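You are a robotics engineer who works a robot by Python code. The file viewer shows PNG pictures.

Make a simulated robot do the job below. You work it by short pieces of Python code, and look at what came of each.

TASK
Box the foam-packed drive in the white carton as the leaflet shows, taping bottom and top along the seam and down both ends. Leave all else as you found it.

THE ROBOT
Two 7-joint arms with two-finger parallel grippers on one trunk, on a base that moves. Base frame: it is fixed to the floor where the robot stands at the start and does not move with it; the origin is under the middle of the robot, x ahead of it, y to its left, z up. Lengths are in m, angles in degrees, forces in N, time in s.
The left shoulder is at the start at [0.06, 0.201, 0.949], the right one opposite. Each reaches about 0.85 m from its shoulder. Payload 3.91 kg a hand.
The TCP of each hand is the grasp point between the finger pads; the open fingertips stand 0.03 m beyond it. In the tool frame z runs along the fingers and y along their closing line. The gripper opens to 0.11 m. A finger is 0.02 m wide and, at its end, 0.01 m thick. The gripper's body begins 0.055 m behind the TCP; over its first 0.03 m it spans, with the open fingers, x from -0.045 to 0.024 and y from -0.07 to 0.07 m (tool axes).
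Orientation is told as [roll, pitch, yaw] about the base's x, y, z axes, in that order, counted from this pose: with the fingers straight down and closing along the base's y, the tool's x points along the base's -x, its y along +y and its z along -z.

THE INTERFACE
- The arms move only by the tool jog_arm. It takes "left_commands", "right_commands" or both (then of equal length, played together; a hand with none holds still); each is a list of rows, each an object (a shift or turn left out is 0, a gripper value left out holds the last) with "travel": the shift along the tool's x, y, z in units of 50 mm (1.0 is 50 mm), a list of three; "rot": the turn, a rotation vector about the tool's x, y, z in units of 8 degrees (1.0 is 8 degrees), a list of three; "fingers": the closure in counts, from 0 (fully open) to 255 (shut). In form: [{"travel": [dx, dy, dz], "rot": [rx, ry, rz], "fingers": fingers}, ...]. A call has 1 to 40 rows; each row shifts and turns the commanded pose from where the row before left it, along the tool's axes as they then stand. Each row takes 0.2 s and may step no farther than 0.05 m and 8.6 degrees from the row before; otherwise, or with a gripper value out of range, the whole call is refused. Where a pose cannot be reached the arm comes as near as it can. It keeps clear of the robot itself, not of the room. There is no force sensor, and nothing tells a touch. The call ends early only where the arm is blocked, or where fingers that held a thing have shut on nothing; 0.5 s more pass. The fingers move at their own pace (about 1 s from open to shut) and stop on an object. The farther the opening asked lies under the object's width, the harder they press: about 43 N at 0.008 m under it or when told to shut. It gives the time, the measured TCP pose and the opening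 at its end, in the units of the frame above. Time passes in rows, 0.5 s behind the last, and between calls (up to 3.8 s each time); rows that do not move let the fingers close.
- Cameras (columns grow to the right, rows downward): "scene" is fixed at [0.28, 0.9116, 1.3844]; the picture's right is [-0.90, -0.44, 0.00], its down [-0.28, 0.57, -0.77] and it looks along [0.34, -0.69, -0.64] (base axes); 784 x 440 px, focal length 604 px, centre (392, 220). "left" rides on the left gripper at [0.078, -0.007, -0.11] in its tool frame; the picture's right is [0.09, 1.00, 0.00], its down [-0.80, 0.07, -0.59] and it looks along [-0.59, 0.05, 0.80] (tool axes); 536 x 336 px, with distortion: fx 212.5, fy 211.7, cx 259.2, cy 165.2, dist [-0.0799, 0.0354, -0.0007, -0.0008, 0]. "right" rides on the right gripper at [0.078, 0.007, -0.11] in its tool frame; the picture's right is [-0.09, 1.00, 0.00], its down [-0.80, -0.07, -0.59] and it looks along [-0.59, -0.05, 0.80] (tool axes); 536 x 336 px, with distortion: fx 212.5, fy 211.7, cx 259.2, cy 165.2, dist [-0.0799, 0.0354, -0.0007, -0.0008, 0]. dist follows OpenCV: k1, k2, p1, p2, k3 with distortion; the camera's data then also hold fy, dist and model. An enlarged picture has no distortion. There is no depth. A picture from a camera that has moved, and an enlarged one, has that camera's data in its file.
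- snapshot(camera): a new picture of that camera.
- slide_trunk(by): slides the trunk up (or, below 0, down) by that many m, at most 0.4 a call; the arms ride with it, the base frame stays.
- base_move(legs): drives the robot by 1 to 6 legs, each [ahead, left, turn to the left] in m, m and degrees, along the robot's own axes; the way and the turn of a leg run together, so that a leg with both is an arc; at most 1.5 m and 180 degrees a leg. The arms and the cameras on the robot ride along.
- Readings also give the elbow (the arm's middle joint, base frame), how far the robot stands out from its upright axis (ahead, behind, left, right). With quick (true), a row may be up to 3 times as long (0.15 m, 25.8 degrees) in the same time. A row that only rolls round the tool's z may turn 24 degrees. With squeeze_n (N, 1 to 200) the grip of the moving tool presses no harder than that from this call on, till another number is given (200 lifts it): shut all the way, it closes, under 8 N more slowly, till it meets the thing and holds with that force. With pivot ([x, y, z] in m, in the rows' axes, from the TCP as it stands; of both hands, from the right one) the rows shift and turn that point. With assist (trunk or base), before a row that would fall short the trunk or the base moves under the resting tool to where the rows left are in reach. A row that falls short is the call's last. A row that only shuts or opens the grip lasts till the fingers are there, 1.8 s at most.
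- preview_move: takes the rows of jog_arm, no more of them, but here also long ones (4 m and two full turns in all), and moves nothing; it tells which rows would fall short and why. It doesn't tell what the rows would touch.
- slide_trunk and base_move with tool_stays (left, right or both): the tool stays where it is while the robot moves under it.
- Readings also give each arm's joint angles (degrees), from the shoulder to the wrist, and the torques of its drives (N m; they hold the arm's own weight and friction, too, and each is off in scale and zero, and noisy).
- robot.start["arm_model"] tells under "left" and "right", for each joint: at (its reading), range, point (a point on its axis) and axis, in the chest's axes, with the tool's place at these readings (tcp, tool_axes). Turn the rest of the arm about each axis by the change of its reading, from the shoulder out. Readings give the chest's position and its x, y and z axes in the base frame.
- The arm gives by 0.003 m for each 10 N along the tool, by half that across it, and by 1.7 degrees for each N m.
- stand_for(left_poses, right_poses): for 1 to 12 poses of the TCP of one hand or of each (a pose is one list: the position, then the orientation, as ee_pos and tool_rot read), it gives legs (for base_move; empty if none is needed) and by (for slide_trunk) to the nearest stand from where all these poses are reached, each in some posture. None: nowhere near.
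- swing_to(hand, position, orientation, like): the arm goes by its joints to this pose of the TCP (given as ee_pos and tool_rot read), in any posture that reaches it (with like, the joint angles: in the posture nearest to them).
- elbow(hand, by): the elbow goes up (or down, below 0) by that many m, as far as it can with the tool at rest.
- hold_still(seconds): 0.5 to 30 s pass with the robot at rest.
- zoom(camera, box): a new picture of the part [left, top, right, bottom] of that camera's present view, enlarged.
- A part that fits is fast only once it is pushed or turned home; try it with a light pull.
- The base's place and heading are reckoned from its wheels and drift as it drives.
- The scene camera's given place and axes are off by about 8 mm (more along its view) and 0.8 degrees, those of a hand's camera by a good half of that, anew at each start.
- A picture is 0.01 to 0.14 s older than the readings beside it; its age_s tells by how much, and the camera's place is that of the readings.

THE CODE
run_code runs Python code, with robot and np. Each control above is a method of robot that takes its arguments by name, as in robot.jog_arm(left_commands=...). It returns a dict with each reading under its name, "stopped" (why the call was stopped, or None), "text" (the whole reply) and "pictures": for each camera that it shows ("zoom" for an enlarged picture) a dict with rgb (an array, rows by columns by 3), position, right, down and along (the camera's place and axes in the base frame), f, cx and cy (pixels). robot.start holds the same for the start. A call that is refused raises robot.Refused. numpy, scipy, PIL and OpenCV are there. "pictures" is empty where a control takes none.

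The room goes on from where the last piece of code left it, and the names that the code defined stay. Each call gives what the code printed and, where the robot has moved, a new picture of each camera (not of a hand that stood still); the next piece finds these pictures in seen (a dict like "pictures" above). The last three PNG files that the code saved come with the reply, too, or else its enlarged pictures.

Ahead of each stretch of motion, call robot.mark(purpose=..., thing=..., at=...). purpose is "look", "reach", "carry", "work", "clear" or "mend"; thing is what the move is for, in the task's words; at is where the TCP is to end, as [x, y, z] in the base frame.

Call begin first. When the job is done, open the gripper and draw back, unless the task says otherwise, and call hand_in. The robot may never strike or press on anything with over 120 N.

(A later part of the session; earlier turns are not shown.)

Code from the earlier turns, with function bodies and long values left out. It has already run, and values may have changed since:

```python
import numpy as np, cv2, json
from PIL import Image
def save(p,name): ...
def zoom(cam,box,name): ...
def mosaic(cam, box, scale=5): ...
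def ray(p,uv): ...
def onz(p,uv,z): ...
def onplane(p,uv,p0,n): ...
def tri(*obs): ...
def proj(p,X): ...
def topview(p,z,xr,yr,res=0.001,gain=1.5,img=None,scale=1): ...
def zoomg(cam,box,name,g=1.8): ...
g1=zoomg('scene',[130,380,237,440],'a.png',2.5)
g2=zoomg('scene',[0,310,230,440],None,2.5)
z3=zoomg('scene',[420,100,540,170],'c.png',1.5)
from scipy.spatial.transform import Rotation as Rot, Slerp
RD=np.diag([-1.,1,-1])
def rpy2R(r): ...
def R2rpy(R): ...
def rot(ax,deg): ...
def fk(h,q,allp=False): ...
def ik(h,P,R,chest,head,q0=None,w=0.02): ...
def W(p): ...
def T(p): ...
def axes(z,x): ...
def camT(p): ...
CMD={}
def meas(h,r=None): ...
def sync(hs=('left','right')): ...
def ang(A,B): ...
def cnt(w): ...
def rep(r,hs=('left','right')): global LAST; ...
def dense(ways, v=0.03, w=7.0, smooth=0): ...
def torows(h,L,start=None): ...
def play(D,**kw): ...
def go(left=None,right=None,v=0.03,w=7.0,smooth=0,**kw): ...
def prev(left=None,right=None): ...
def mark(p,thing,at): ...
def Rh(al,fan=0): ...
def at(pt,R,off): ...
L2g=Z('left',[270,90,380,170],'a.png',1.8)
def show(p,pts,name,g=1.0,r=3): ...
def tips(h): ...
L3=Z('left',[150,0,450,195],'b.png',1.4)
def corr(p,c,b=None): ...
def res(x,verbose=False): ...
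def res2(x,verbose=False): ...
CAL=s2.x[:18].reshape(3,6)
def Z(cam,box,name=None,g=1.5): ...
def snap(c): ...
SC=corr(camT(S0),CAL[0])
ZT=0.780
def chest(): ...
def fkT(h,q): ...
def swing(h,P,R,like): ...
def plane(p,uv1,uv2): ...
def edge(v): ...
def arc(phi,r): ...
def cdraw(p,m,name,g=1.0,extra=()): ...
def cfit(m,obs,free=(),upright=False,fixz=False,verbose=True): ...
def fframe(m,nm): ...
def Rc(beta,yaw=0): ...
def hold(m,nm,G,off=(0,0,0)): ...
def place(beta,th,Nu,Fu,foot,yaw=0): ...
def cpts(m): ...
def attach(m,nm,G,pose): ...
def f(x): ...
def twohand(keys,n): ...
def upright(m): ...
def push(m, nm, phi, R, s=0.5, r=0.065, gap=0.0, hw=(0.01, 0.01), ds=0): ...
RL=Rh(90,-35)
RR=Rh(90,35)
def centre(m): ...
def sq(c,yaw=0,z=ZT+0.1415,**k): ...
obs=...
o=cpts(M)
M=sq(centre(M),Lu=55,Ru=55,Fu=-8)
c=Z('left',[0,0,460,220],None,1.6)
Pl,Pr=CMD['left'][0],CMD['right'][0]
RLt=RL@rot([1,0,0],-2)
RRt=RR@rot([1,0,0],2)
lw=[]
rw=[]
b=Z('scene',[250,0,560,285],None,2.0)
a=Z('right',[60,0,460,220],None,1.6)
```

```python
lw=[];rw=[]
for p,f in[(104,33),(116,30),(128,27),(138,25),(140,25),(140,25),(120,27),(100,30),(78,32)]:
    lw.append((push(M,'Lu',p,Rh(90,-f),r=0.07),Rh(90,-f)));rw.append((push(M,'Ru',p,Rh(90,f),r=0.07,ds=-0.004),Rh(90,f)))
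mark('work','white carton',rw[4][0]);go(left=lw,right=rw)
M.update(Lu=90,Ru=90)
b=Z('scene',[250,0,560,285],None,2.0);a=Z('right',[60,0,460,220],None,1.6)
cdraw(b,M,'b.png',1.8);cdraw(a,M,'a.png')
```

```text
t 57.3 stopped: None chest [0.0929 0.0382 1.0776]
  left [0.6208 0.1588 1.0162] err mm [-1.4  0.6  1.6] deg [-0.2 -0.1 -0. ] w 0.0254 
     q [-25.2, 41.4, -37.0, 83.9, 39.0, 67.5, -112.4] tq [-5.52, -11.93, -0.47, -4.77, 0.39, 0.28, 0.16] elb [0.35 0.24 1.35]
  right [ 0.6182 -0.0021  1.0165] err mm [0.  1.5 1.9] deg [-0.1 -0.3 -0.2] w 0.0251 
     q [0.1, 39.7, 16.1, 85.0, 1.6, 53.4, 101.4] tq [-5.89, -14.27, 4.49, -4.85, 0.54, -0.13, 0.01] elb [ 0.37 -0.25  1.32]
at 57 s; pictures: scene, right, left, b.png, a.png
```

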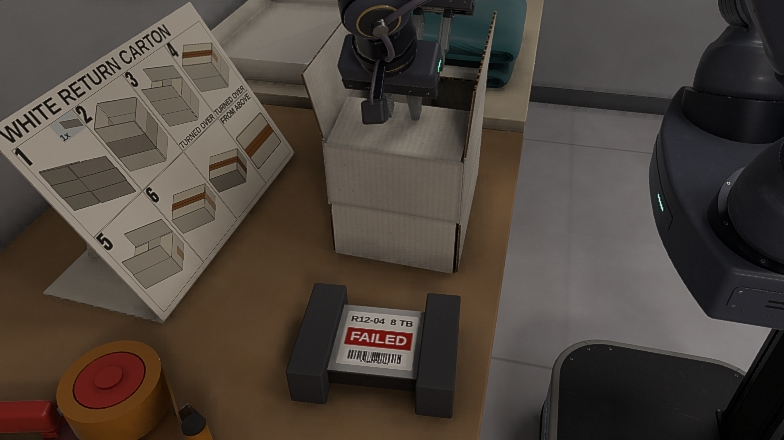

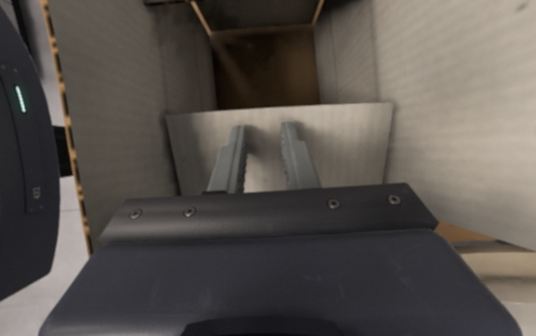

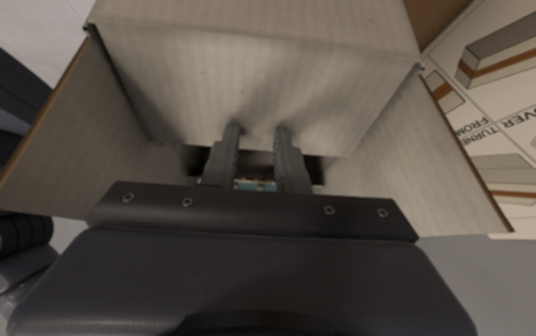

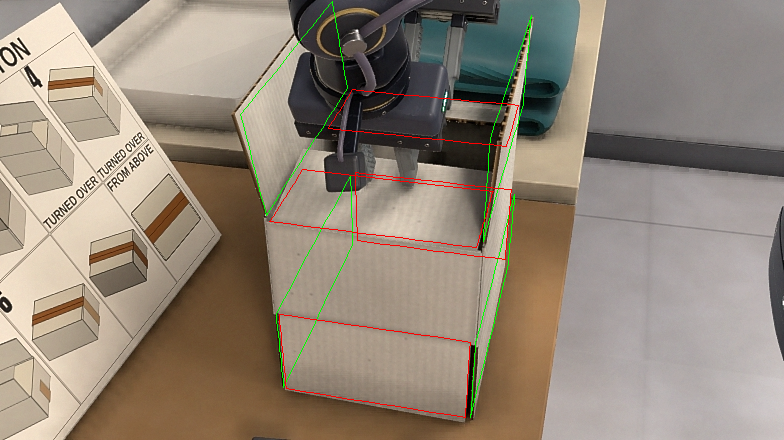

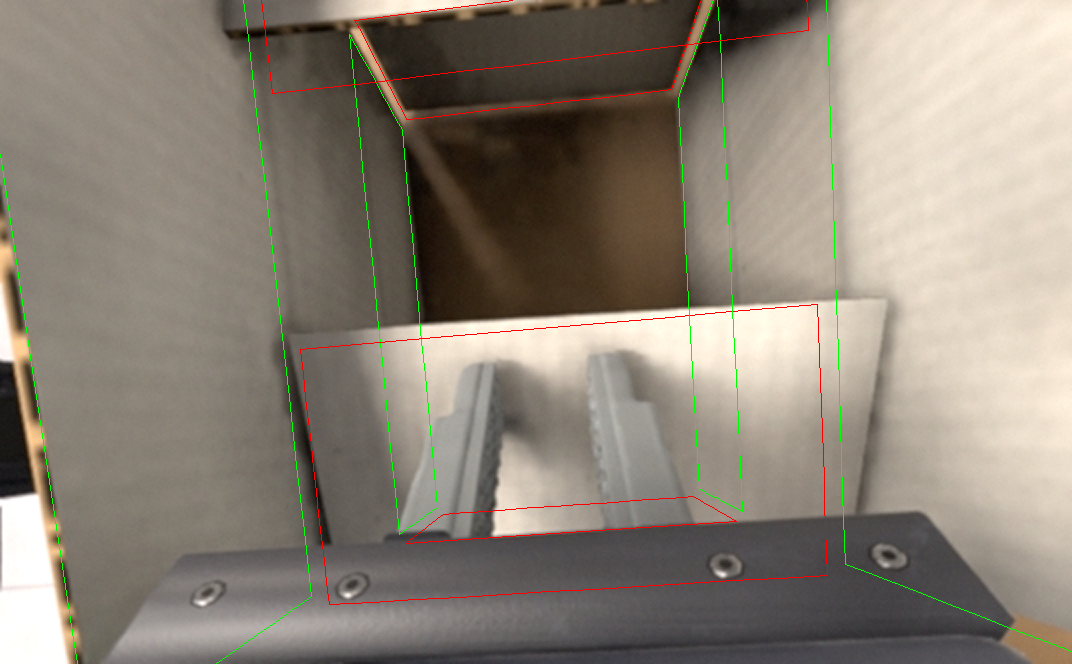

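```python
C0=centre(M)+[0,0.002,0];M=sq(C0,Lu=70,Ru=70,Fu=-11,Nu=-2)
RN=Rh(70,-30)
Pl,Rl=CMD['left'];Pr,Rr=CMD['right']
pn=push(M,'Nu',-2,RN,ds=-0.07,r=0.068,gap=0.012);ph=np.array([C0[0]+0.028,C0[1],1.062]);print(pn,ph)
lw=[(Pl+[0,0.02,0.05],Rl,0.0),((0.59,0.19,1.11),Rl),((pn[0]+0.01,0.18,1.108),RN),(pn,RN)]
def mid(A,B,t): return A@Rot.from_rotvec(Rot.from_matrix(A.T@B).as_rotvec()*t).as_matrix()
rw=[(Pr+[0,-0.008,0.048],Rr),((0.625,0.01,1.07),mid(Rr,RD,.3)),((0.64,0.05,1.068),mid(Rr,RD,.75),0.11),(ph,RD)]
prev(left=lw,right=rw)
mark('reach','white carton',ph);go(left=lw,right=rw,smooth=1,w=8)
b=Z('scene',[250,0,560,285],None,2.0);a=Z('right',[30,0,500,230],None,1.6);c=Z('left',[30,0,500,230],None,1.6)
cdraw(b,M,'b.png',1.8);cdraw(a,M,'a.png');cdraw(c,M,'c.png')
```

```text
[0.4959 0.1643 1.0562] [0.6502 0.0793 1.062 ]
every row is in reach
t 61.9 stopped: None chest [0.0932 0.0397 1.078 ]
  left [0.4958 0.1637 1.0572] err mm [-0.  -0.6  1. ] deg [-0.   0.3 -0.3] w 0.0 
     q [-43.2, 8.3, -40.7, 120.9, 25.8, 37.4, -113.8] tq [-2.59, -2.56, 1.53, -5.59, 0.47, -0.08, 0.2] elb [0.18 0.32 1.41]
  right [0.6486 0.0798 1.0642] err mm [-1.5  0.5  2.2] deg [-0.  -0.3  0. ] w 0.1098 
     q [-21.5, 56.4, 20.9, 52.6, -33.9, 86.2, 41.7] tq [-6.61, -16.75, 3.67, -5.66, 0.04, 0.05, -0.02] elb [ 0.41 -0.13  1.29]
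at 62 s; pictures: scene, right, left, b.png, a.png, c.png
```

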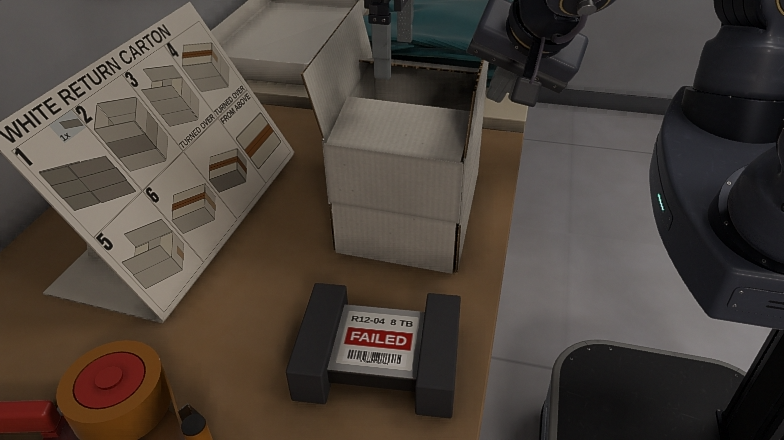

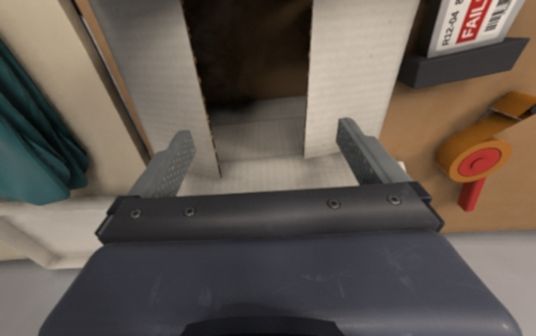

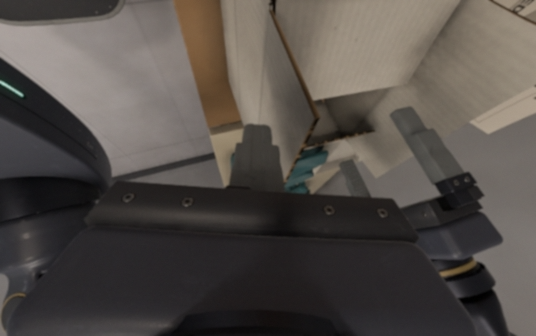

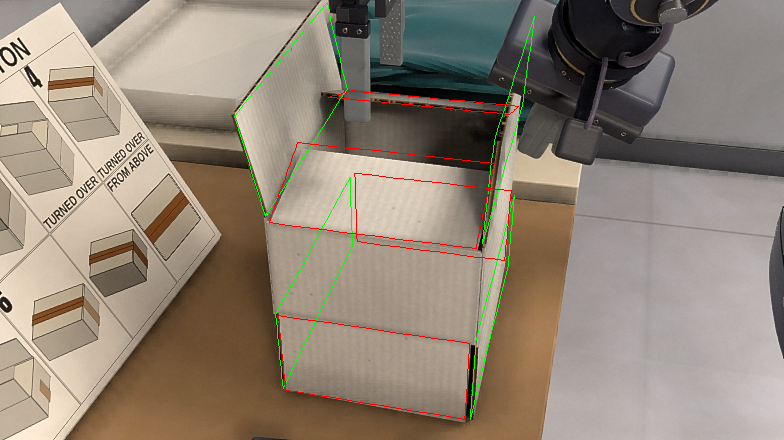

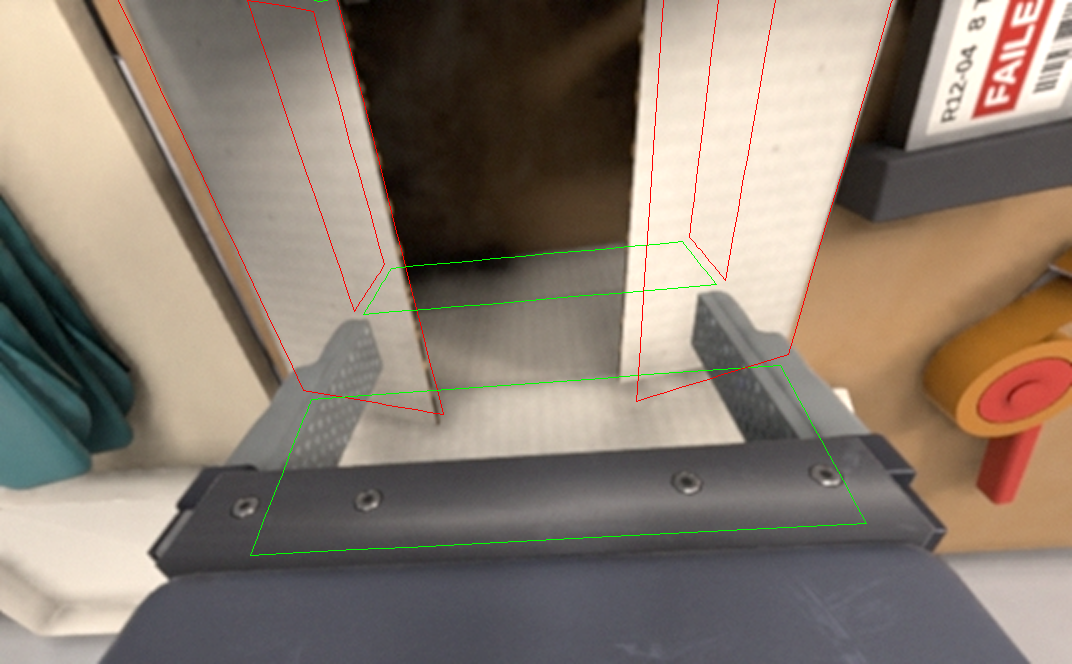

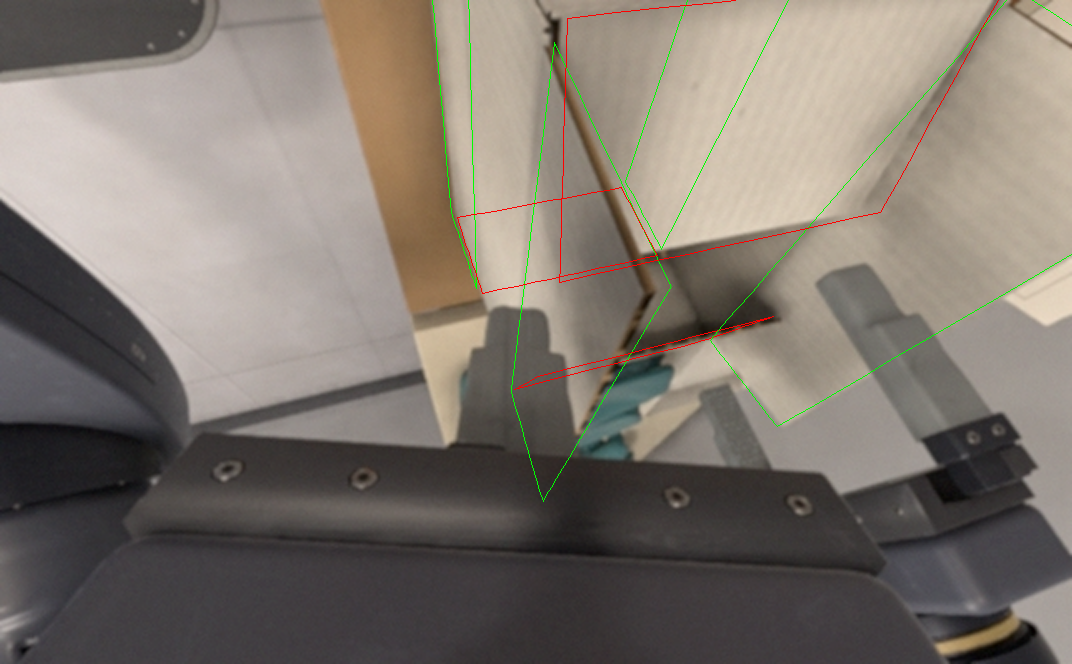

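```python
RG=Z('right',[420,80,536,220],'c.png',1.8)
M['Nu']=-4
pd=np.array([ph[0]+0.002,ph[1]-0.001,0.999])
lw=[(push(M,'Nu',-4,RN,ds=-0.078,r=0.068,gap=0.002),RN,None,4)]+[(push(M,'Nu',p,RN,ds=-0.078,r=0.068),RN) for p in(6,18,31,44,57,70,81,89)]
rw=[(pd,RD)]*len(lw)
prev(left=lw,right=rw)
mark('work','white carton',lw[-1][0]);go(left=lw,right=rw)
M.update(Nu=89,Lu=90,Ru=90)
b=Z('scene',[250,0,560,285],None,2.0);a=Z('right',[30,0,500,230],None,1.6)
cdraw(b,M,'b.png',1.8);cdraw(a,M,'a.png')
```

```text
every row is in reach
t 64.8 stopped: None chest [0.0934 0.0397 1.0779]
  left [0.5879 0.1727 1.0084] err mm [-0.2  0.4  0.5] deg [-0.   0.3 -0.3] w 0.0 
     q [-28.4, 28.7, -36.1, 106.2, 45.2, 41.3, -133.3] tq [-3.68, -8.54, 0.53, -4.82, 0.55, -0.04, 0.09] elb [0.29 0.27 1.38]
  right [0.6515 0.0793 1.002 ] err mm [-0.7  1.   3. ] deg [-0.  -0.3 -0. ] w 0.1098 
     q [-19.3, 59.2, 19.5, 58.7, -34.9, 77.5, 43.2] tq [-6.35, -16.41, 3.45, -4.82, 0.06, 0.09, 0.04] elb [ 0.43 -0.13  1.28]
at 65 s; pictures: scene, right, left, c.png, b.png, a.png
```

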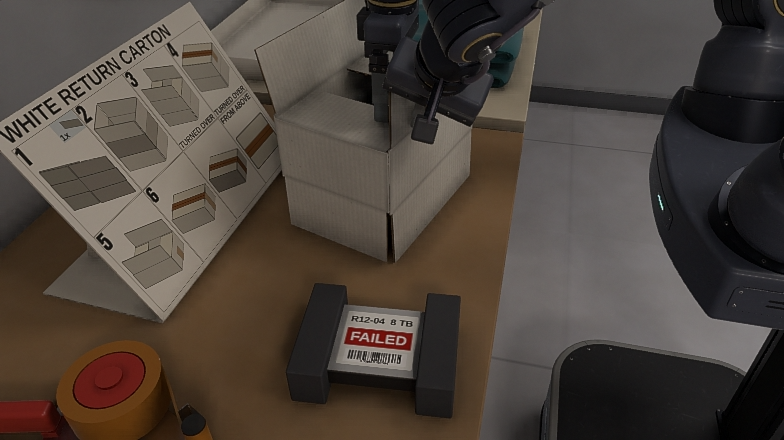

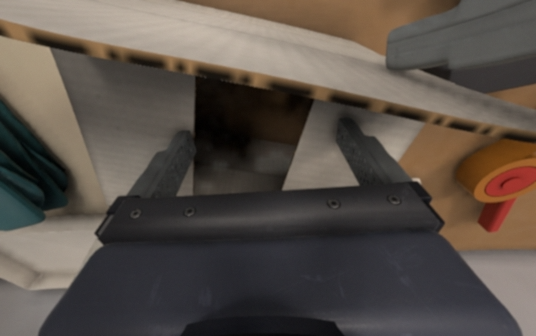

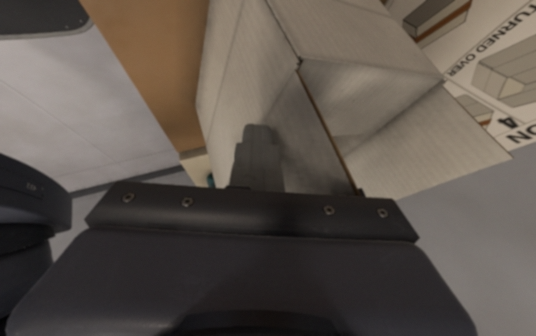

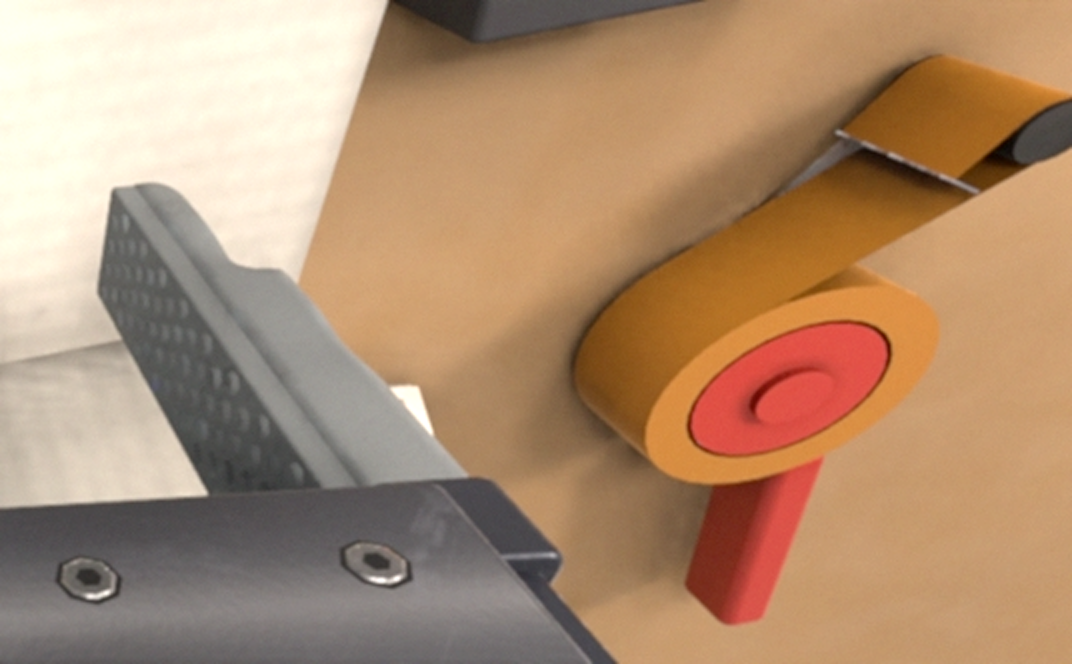

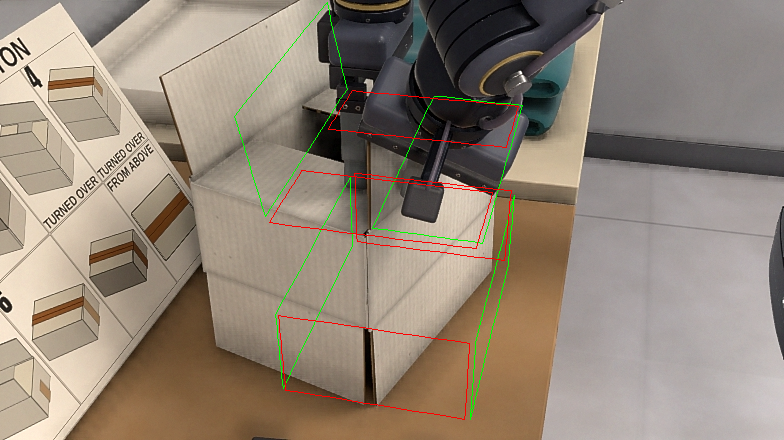

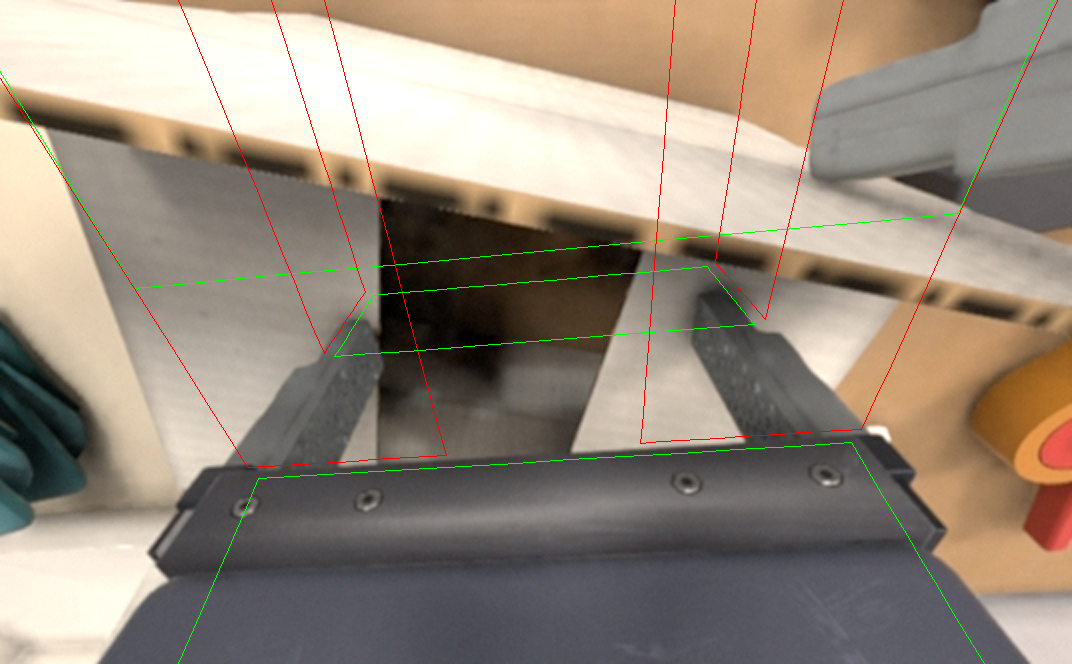

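```python
c=Z('left',[130,0,536,230],'c.png',1.6)
M=cfit(sq(C0+[0.05,0,0],-17,Lu=90,Ru=90,Nu=10,Fu=-11),[(b,dict(Ld3t=(217,346),Ld0t=(365,403),Nd0t=(375,404),Fu3t=(161,77),Nu0h=(370,231),Nd0h=(372,331),Nd1t=(492,277),Ld3h=(207,272),Nu0t=(369,143)))],['th','Fu','Nu'],upright=True,fixz=True)
def yaw(m): return np.degrees(np.arctan2(m['R'][0,0],-m['R'][1,0]))
print(centre(M),yaw(M));cdraw(c,M,'c.png');cdraw(a,M,'a.png')
```

```text
res mm [ 2.   0.6 -0.1  2.5 -3.4  2.8 -0.   1.3 -2.   1.3 -2.   1.   1.9 -4.9  0.6  1.5  2.8 -7.8]
{'P': array([0.6258, 0.2149, 0.9215]), 'R': array([[-0.3107,  0.9505, -0.    ],
       [-0.9505, -0.3107,  0.    ],
       [ 0.    ,  0.    ,  1.    ]]), 'th': np.float64(91.1574), 'Lu': 90, 'Ru': 90, 'Nu': np.float64(-4.1064), 'Fu': np.float64(-12.1396)}
[0.6709 0.0648 0.973 ] -18.101877061287574
at 65 s; pictures: c.png, a.png
```

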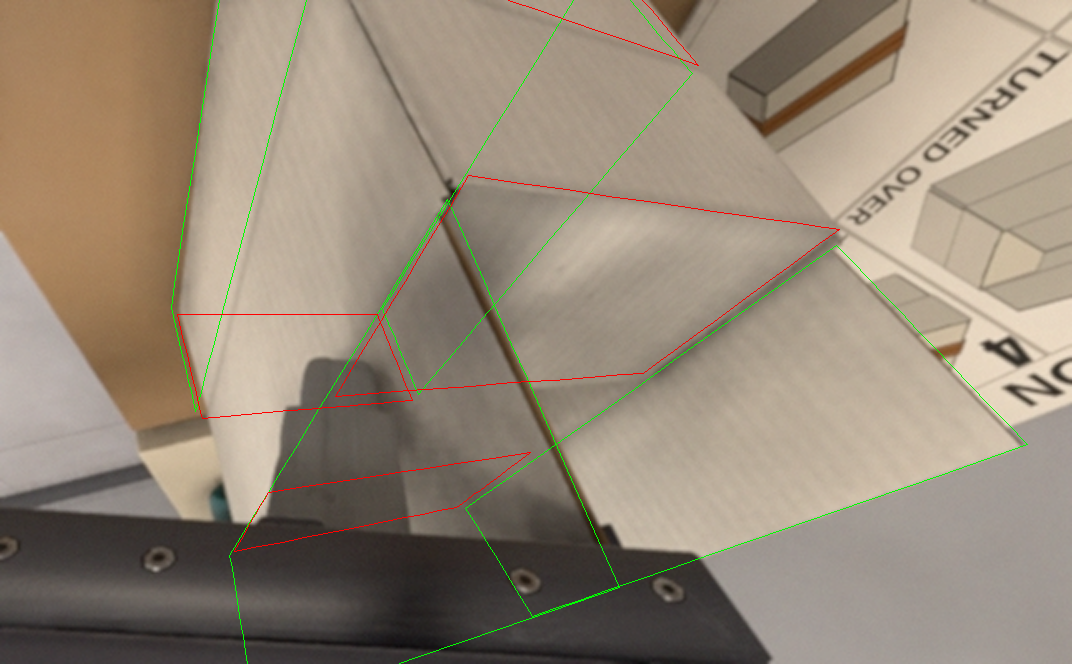

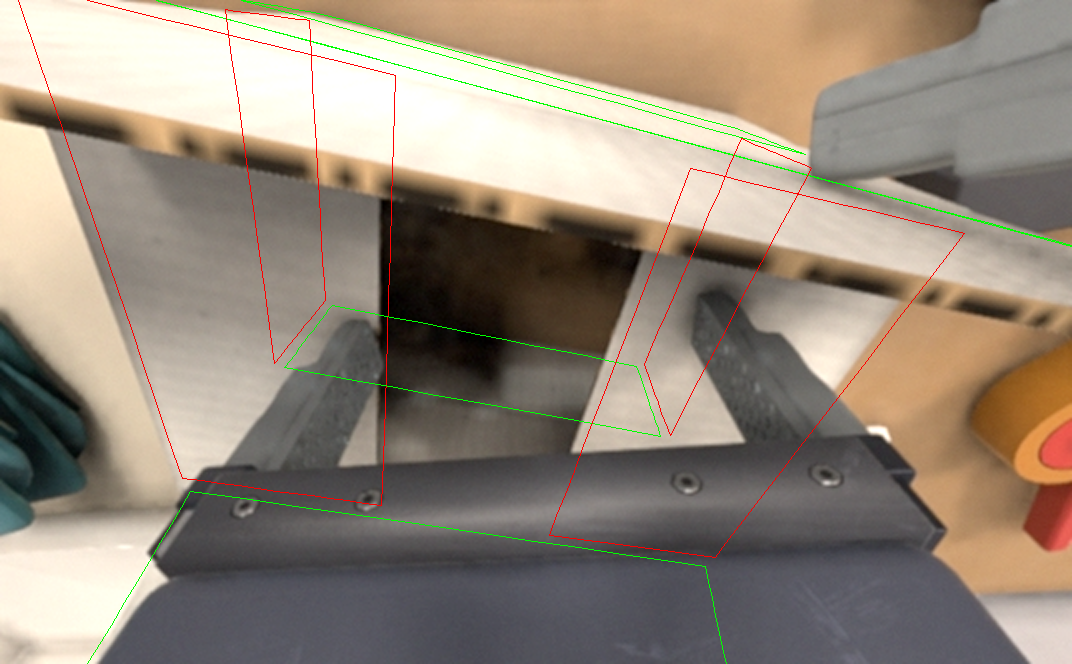

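```python
M['Nu']=-2.5;M['th']=90
def Gp(deg,e=0.008,d=0.068): 
    t=np.radians(deg);return (np.array([e,d,0]),axes((np.sin(t),-np.cos(t),0),(-1,-1,0)))
for dg in(65,78):
  G=Gp(dg)
  for yw,cc in[(-18,(0.66,0.07)),(-10,(0.645,0.075)),(0,(0.622,0.079))]:
    m=sq(np.array(cc),yw,Nu=62);print(dg,yw,end=' ')
    prev(left=[hold(M,'Nu',G,(0,-0.025,-0.05)),hold(M,'Nu',G,(0,0,-0.05)),hold(M,'Nu',G),hold(m,'Nu',G)])
```

```text
65 -18 left hand would fall short: row 4 (row 4: joint 6 at its end (1 is at the shoulder); short by 0.022 m and 23.0 degrees; no clear posture reaches the last pose from here; it does with the base 0.1 m ahead and 0.0 to the left; it does with the tool turned by [23.0, -15.0, 13.0] degrees about the base axes; with assist the robot looks for a place from which the rows are in reach)
65 -10 every row is in reach
65 0 every row is in reach
78 -18 every row is in reach
78 -10 every row is in reach
78 0 every row is in reach
at 65 s; pictures: scene
```

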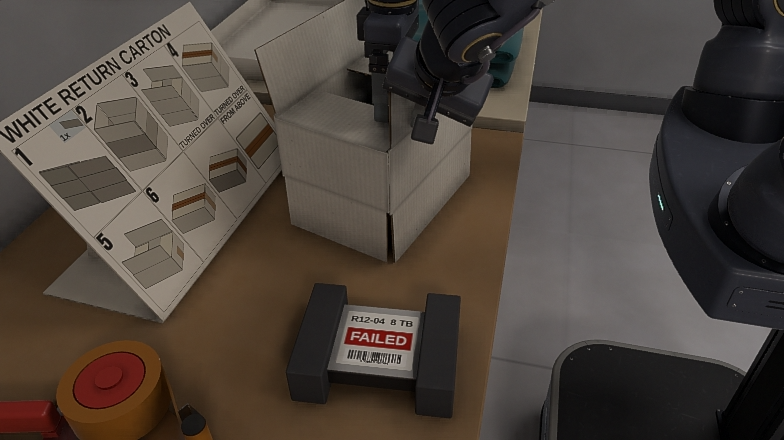

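```python
G=Gp(76);Pl,Rl=CMD['left']
pre=hold(M,'Nu',G,(0,-0.02,-0.055))
lw=[(Pl-0.04*Rl[:,2]+[0.008,0.015,0],mid(Rl,pre[1],0.2)),(*pre,0.036),hold(M,'Nu',G,(0,0,-0.045)),(*hold(M,'Nu',G),None,3)]
mark('mend','white carton',lw[-1][0]);go(left=lw,smooth=1,w=8)
c=Z('left',[100,0,500,230],None,1.6);cdraw(c,M,'c.png')
```

```text
t 67.7 stopped: None chest [0.0926 0.041  1.0797]
  left [0.6195 0.2093 1.0414] err mm [0.4 0.6 0.5] deg [0.  0.1 0.1] w 0.036 
     q [10.2, 52.5, -9.2, 64.5, 49.6, 103.9, -130.5] tq [-5.94, -15.68, 1.4, -4.59, 0.91, 0.7, 0.08] elb [0.41 0.35 1.26]
at 68 s; pictures: scene, left, c.png
```

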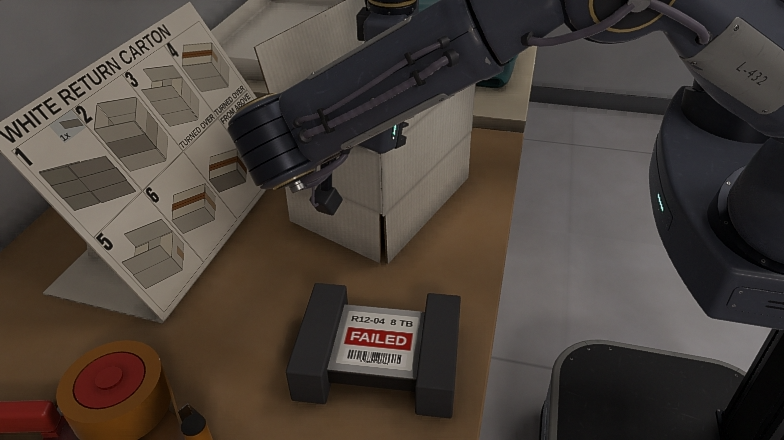

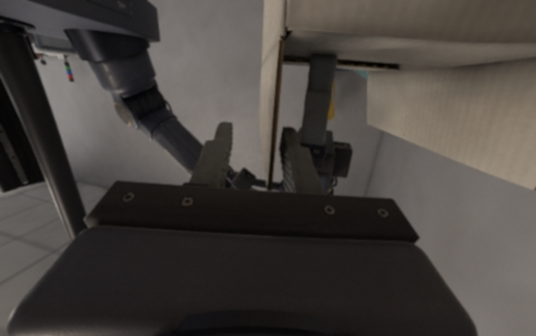

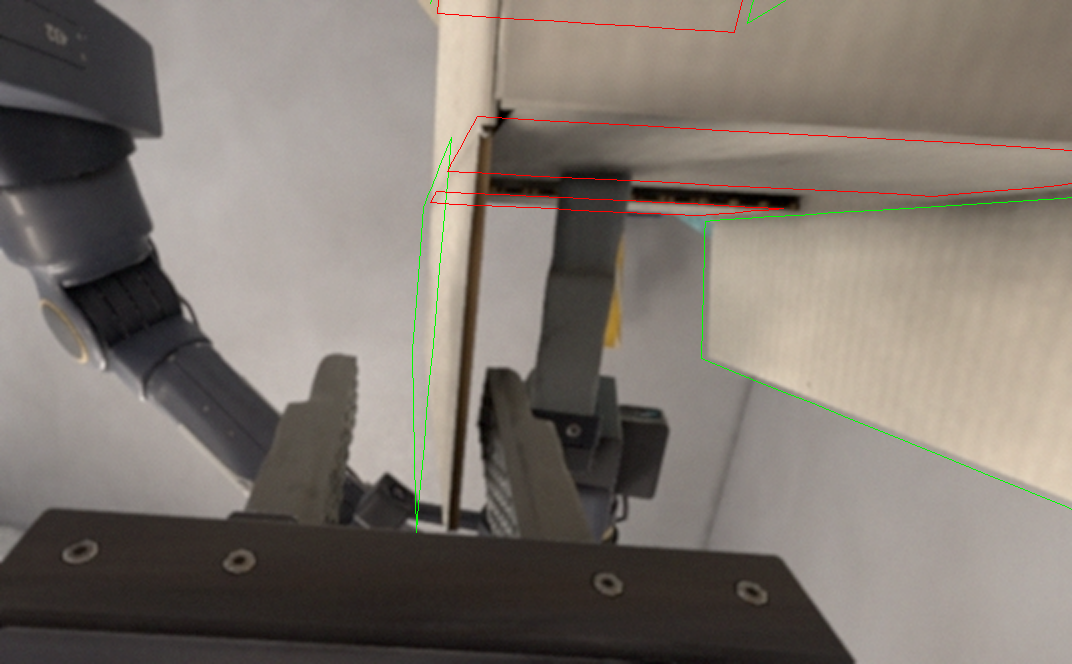

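```python
c0=centre(M);y0=yaw(M);c1=np.array([0.626,0.079,0]);y1=-6
lw=[(*CMD['left'],0.0)]
for t,p in[(0.15,-2),(0.4,0),(0.65,4),(0.85,10),(1,17),(1,25),(1,33),(1,41),(1,49),(1,56),(1,61)]:
    m=sq(c0+(c1-c0)*t,y0+(y1-y0)*t,Nu=p,Lu=90,Ru=90,Fu=-11);lw.append(hold(m,'Nu',G))
prev(left=lw)
mark('work','white carton',lw[-1][0]);go(left=lw,w=8.5);M=m
b=Z('scene',[250,0,560,285],None,2.0);a=Z('right',[30,0,500,230],None,1.6);c=Z('left',[100,0,536,260],None,1.6)
cdraw(b,M,'b.png',1.8);cdraw(a,M,'a.png');cdraw(c,M,'c.png')
```

```text
every row is in reach
t 71.0 stopped: None chest [0.0926 0.0404 1.0773]
  left [0.6084 0.2054 1.007 ] err mm [0.8 1.3 1. ] deg [-0.1 -0.4  0.2] w 0.0024 
     q [12.4, 57.4, -9.1, 66.5, 52.7, 105.7, -72.2] tq [-5.8, -14.4, 1.57, -3.47, 0.18, 0.93, 0.38] elb [0.43 0.36 1.23]
at 71 s; pictures: scene, left, b.png, a.png, c.png
```

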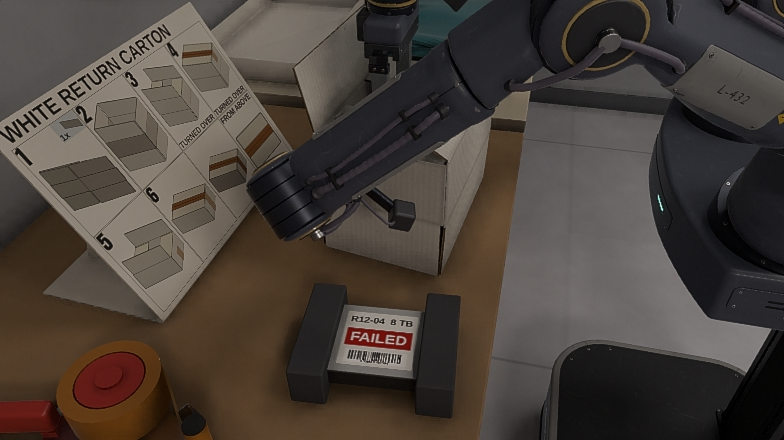

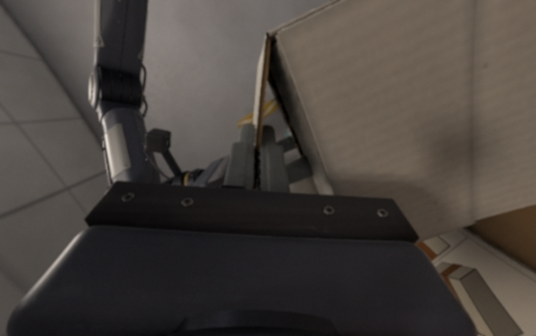

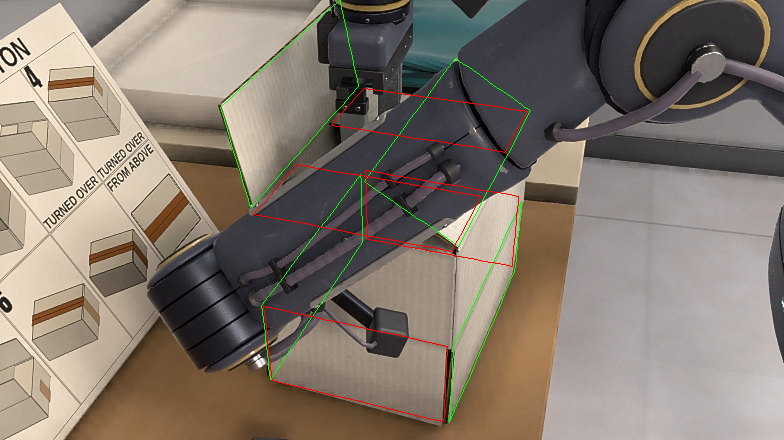

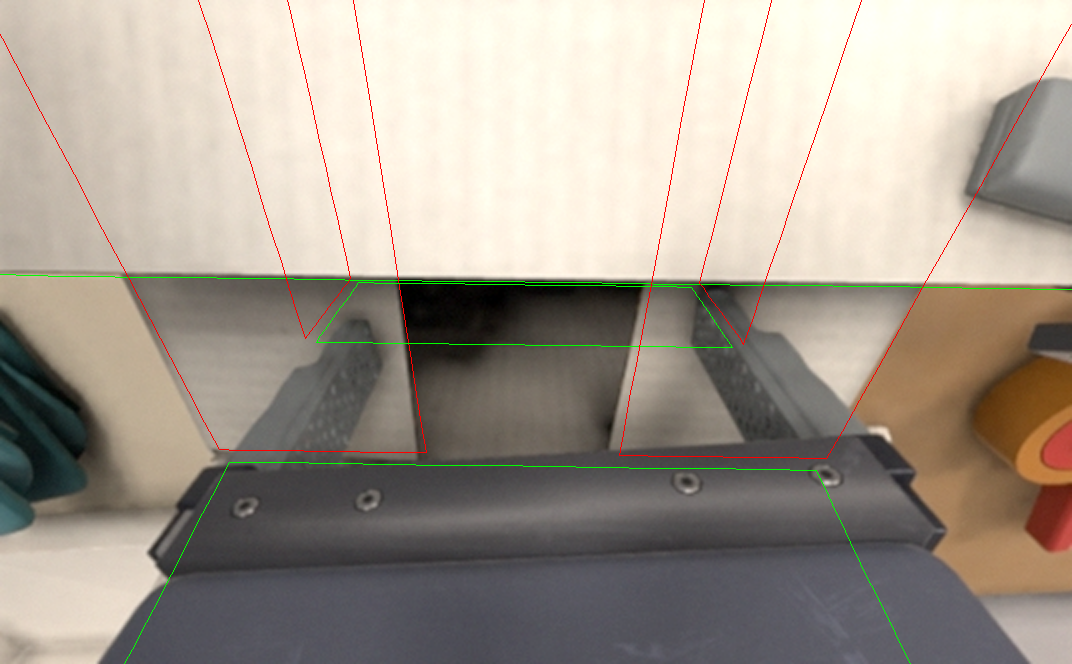

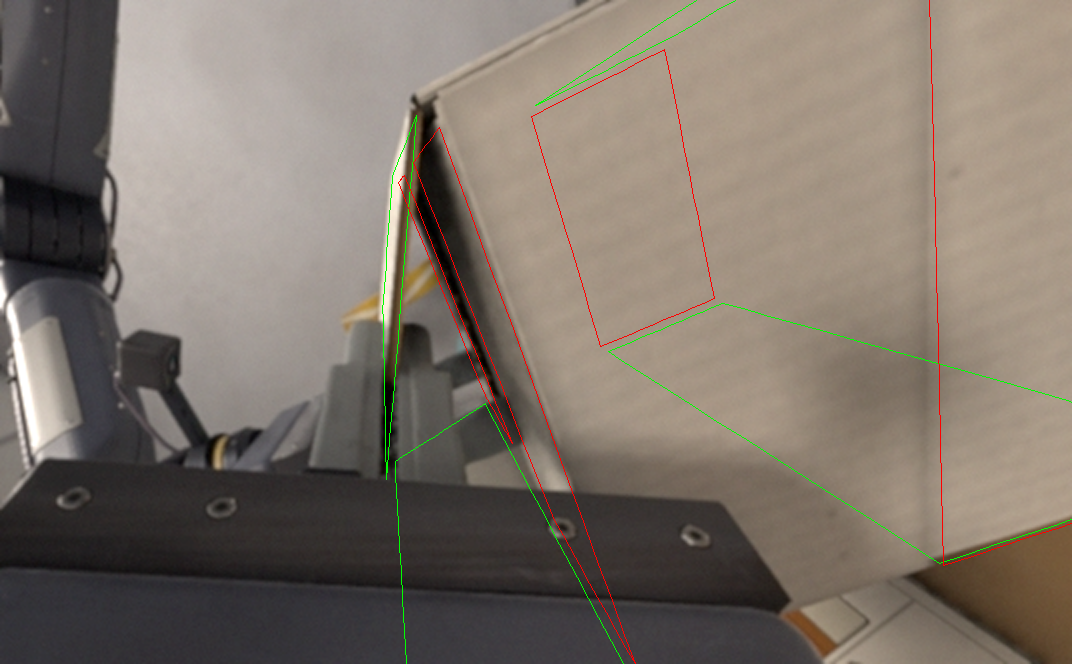

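```python
cg1=corr(camT(g1),CAL[0]);cg2=corr(camT(g2),CAL[0]);cL=corr(L2g,CAL[1]);cL3=corr(L3,CAL[1])
print('hub',tri((cg2,(367,227)),(RG,(797,398))))
print('roller top',tri((cg1,(464,326)),(cL,(537,276))))
print('blade top',tri((cg1,(427,170)),(cL,(434,318)),(RG,(978,193))))
print('blade bot',tri((cL,(409,146)),(RG,(836,130))))
print('handle end',tri((cL,(466,603)),(RG,(727,624))),tri((cL,(511,599)),(RG,(764,617))))
print('leaflet top',tri((SC,(190,2)),(cL3,(950,538))),onz(SC,(163,321),0.783))
for z in(0.836,):
    im=np.hstack([topview(cg2,z,(0.70,1.05),(0.45,0.68),0.0005,gain=2.5),topview(RG,z,(0.70,1.05),(0.45,0.68),0.0005,gain=1),topview(cL,z,(0.70,1.05),(0.45,0.68),0.0005,gain=1)]);Image.fromarray(im).save('a.png')
print('counter',onplane(corr(camT(z3),CAL[0]),(678,135),onz(corr(camT(z3),CAL[0]),(668,205),ZT),(0,1,0)))
```

```text
hub (array([0.8623, 0.5178, 0.8389]), [0.0007, 0.0007])
roller top (array([0.7464, 0.546 , 0.8351]), [0.0, 0.0])
blade top (array([0.7628, 0.5257, 0.8385]), [0.0008, 0.0033, 0.0036])
blade bot (array([0.7614, 0.5238, 0.7852]), [0.0005, 0.0005])
handle end (array([1.0359, 0.5848, 0.8247]), [0.0004, 0.0004]) (array([1.0309, 0.6014, 0.8256]), [0.0009, 0.0009])
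leaflet top (array([ 1.0145, -0.0329,  1.0463]), [0.0009, 0.0009]) [0.8879 0.3905 0.783 ]
counter [ 0.4675 -0.1968  0.8042]
at 71 s; pictures: a.png
```

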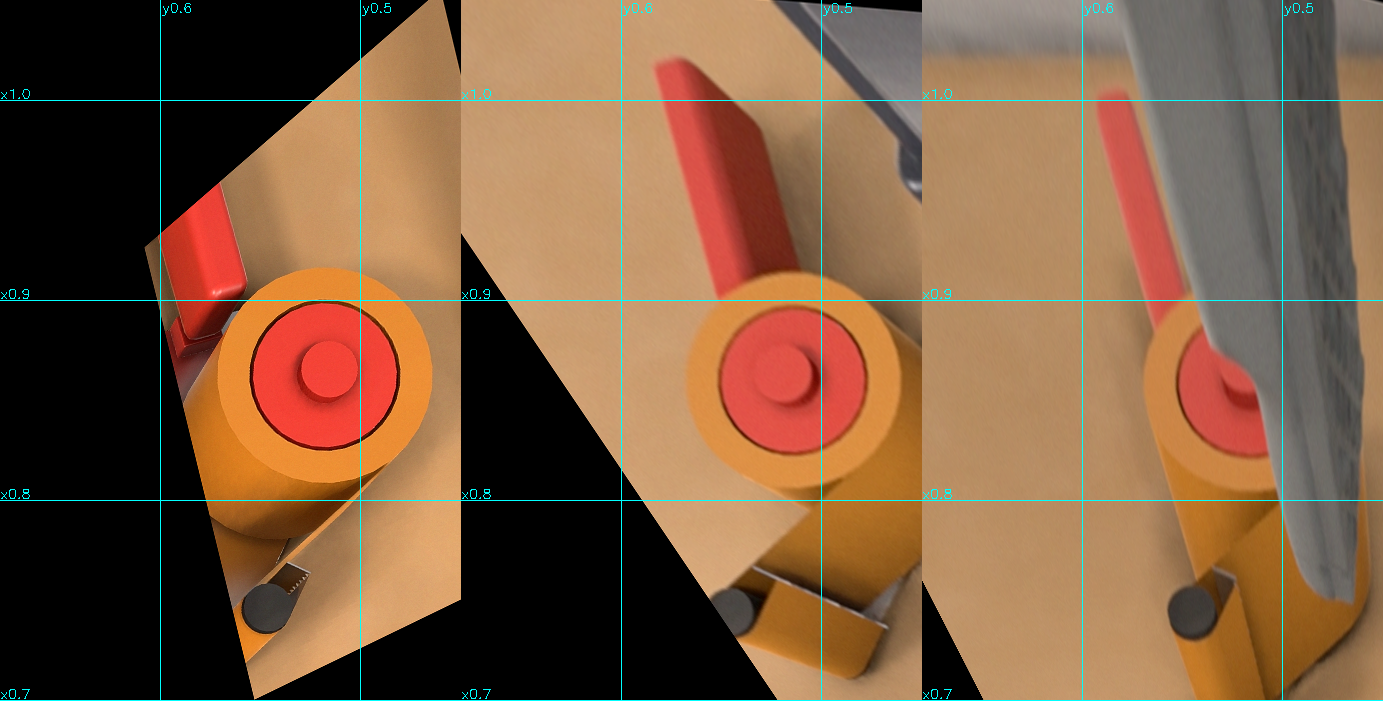

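```python
t30=np.radians(30)
GF=(np.array([0.125,0.088,0]),axes((np.sin(t30),-np.cos(t30),0),(1,0,0)))
Mf={**M,'Fu':-4};pg=hold(Mf,'Fu',GF);print(pg)
Pr,Rr=CMD['right']
rw=[(Pr+[0.002,0,0.06],Rr),(np.array([0.67,0.065,1.11]),mid(Rr,pg[1],0.3),0.04),(pg[0]+[0.006,-0.015,0.048],pg[1]),(pg[0]+[0.006,0,0],pg[1],None,2)]
M['Fu']=0
prev(right=rw+[hold(M,'Fu',GF),hold(sq(np.array([0.655,0.08]),-52),'Fu',GF)])
mark('reach','white carton',pg[0]);go(right=rw,smooth=1,w=8.3)
a=Z('right',[30,0,500,230],None,1.6);cdraw(a,{**M,'Fu':-11},'a.png')
```

```text
(array([0.7219, 0.0634, 1.0608]), array([[ 0.1252,  0.9921, -0.0078],
       [ 0.8576, -0.1043,  0.5036],
       [ 0.4988, -0.0698, -0.8639]]))
every row is in reach
t 75.2 stopped: None chest [0.0928 0.0401 1.0775]
  right [0.7286 0.064  1.0639] err mm [0.7 0.6 3.1] deg [-0.  -0.2  0.1] w 0.0402 
     q [-10.1, 60.6, 18.7, 40.7, -6.8, 76.7, 117.6] tq [-7.42, -18.66, 3.84, -5.42, 0.61, -0.23, -0.01] elb [ 0.44 -0.17  1.25]
at 75 s; pictures: scene, right, a.png
```

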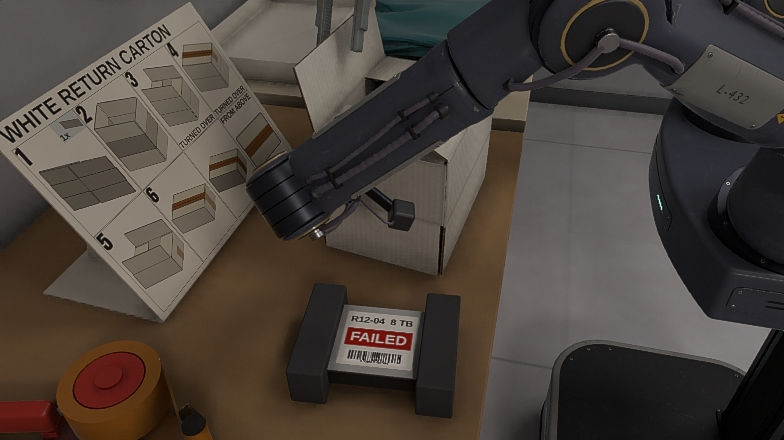

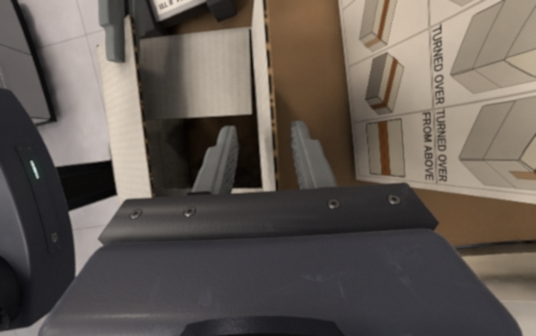

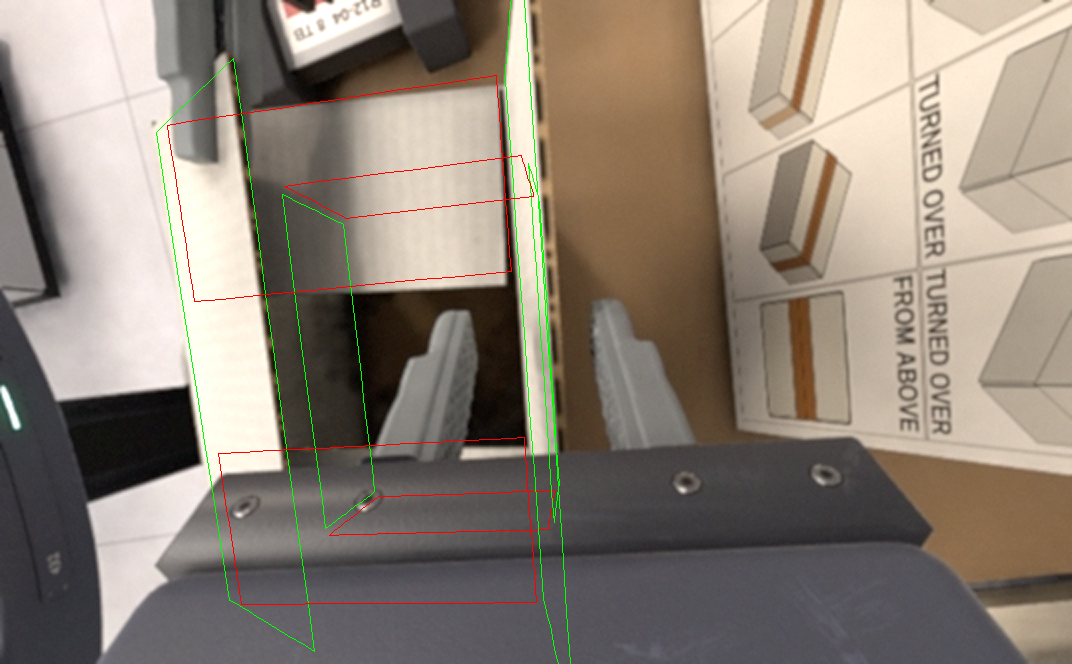

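```python
RN=Rh(66,-36);Pl,Rl=CMD['left'];M['Fu']=-2
pf=hold(M,'Fu',GF);pf=(pf[0]-[0,0,0.001],pf[1])
def pn(m,p,gap=0): return push(m,'Nu',p,RN,ds=-0.093,r=0.062,gap=gap)
nrm=M['R']@[0,-np.cos(.5),np.sin(.5)]
lw=[(Pl,Rl,None,3),(Pl,Rl,0.02,2),(Pl-0.052*Rl[:,2]+0.01*nrm,Rl),(pn(M,22,0.012)+[0.004,0.055,0],mid(Rl,RN,0.7),0.0),(pn(M,22,0.006),RN)]+[(pn(M,p),RN) for p in(30,42,55,68,80,88)]
rw=[(*pf,0.0)]+[pf]*(len(lw)-1)
prev(left=lw,right=rw)
mark('work','white carton',lw[-1][0]);go(left=lw,right=rw,w=8.5)
M['Nu']=88
b=Z('scene',[250,0,560,285],None,2.0);a=Z('right',[30,0,500,230],None,1.6)
cdraw(b,M,'b.png',1.8);cdraw(a,M,'a.png')
```

```text
every row is in reach
t 81.0 stopped: None chest [0.0925 0.0409 1.078 ]
  left [0.5944 0.1914 1.0109] err mm [-0.2 -1.   3.1] deg [-0.3 -0.4 -0.2] w 0.0 
     q [11.2, 24.9, 6.9, 106.0, 30.5, 34.6, -130.6] tq [-2.5, -8.08, 1.25, -2.4, -0.17, 0.08, 0.1] elb [0.29 0.38 1.36]
  right [0.7178 0.0637 1.0651] err mm [-1.1  0.   5.2] deg [ 0.  -0.  -0.3] w 0.0028 
     q [-9.7, 57.4, 18.6, 47.3, -7.0, 71.9, 117.8] tq [-6.17, -16.41, 3.06, -4.81, 0.14, -0.05, -0.13] elb [ 0.43 -0.18  1.27]
at 81 s; pictures: scene, right, left, b.png, a.png
```

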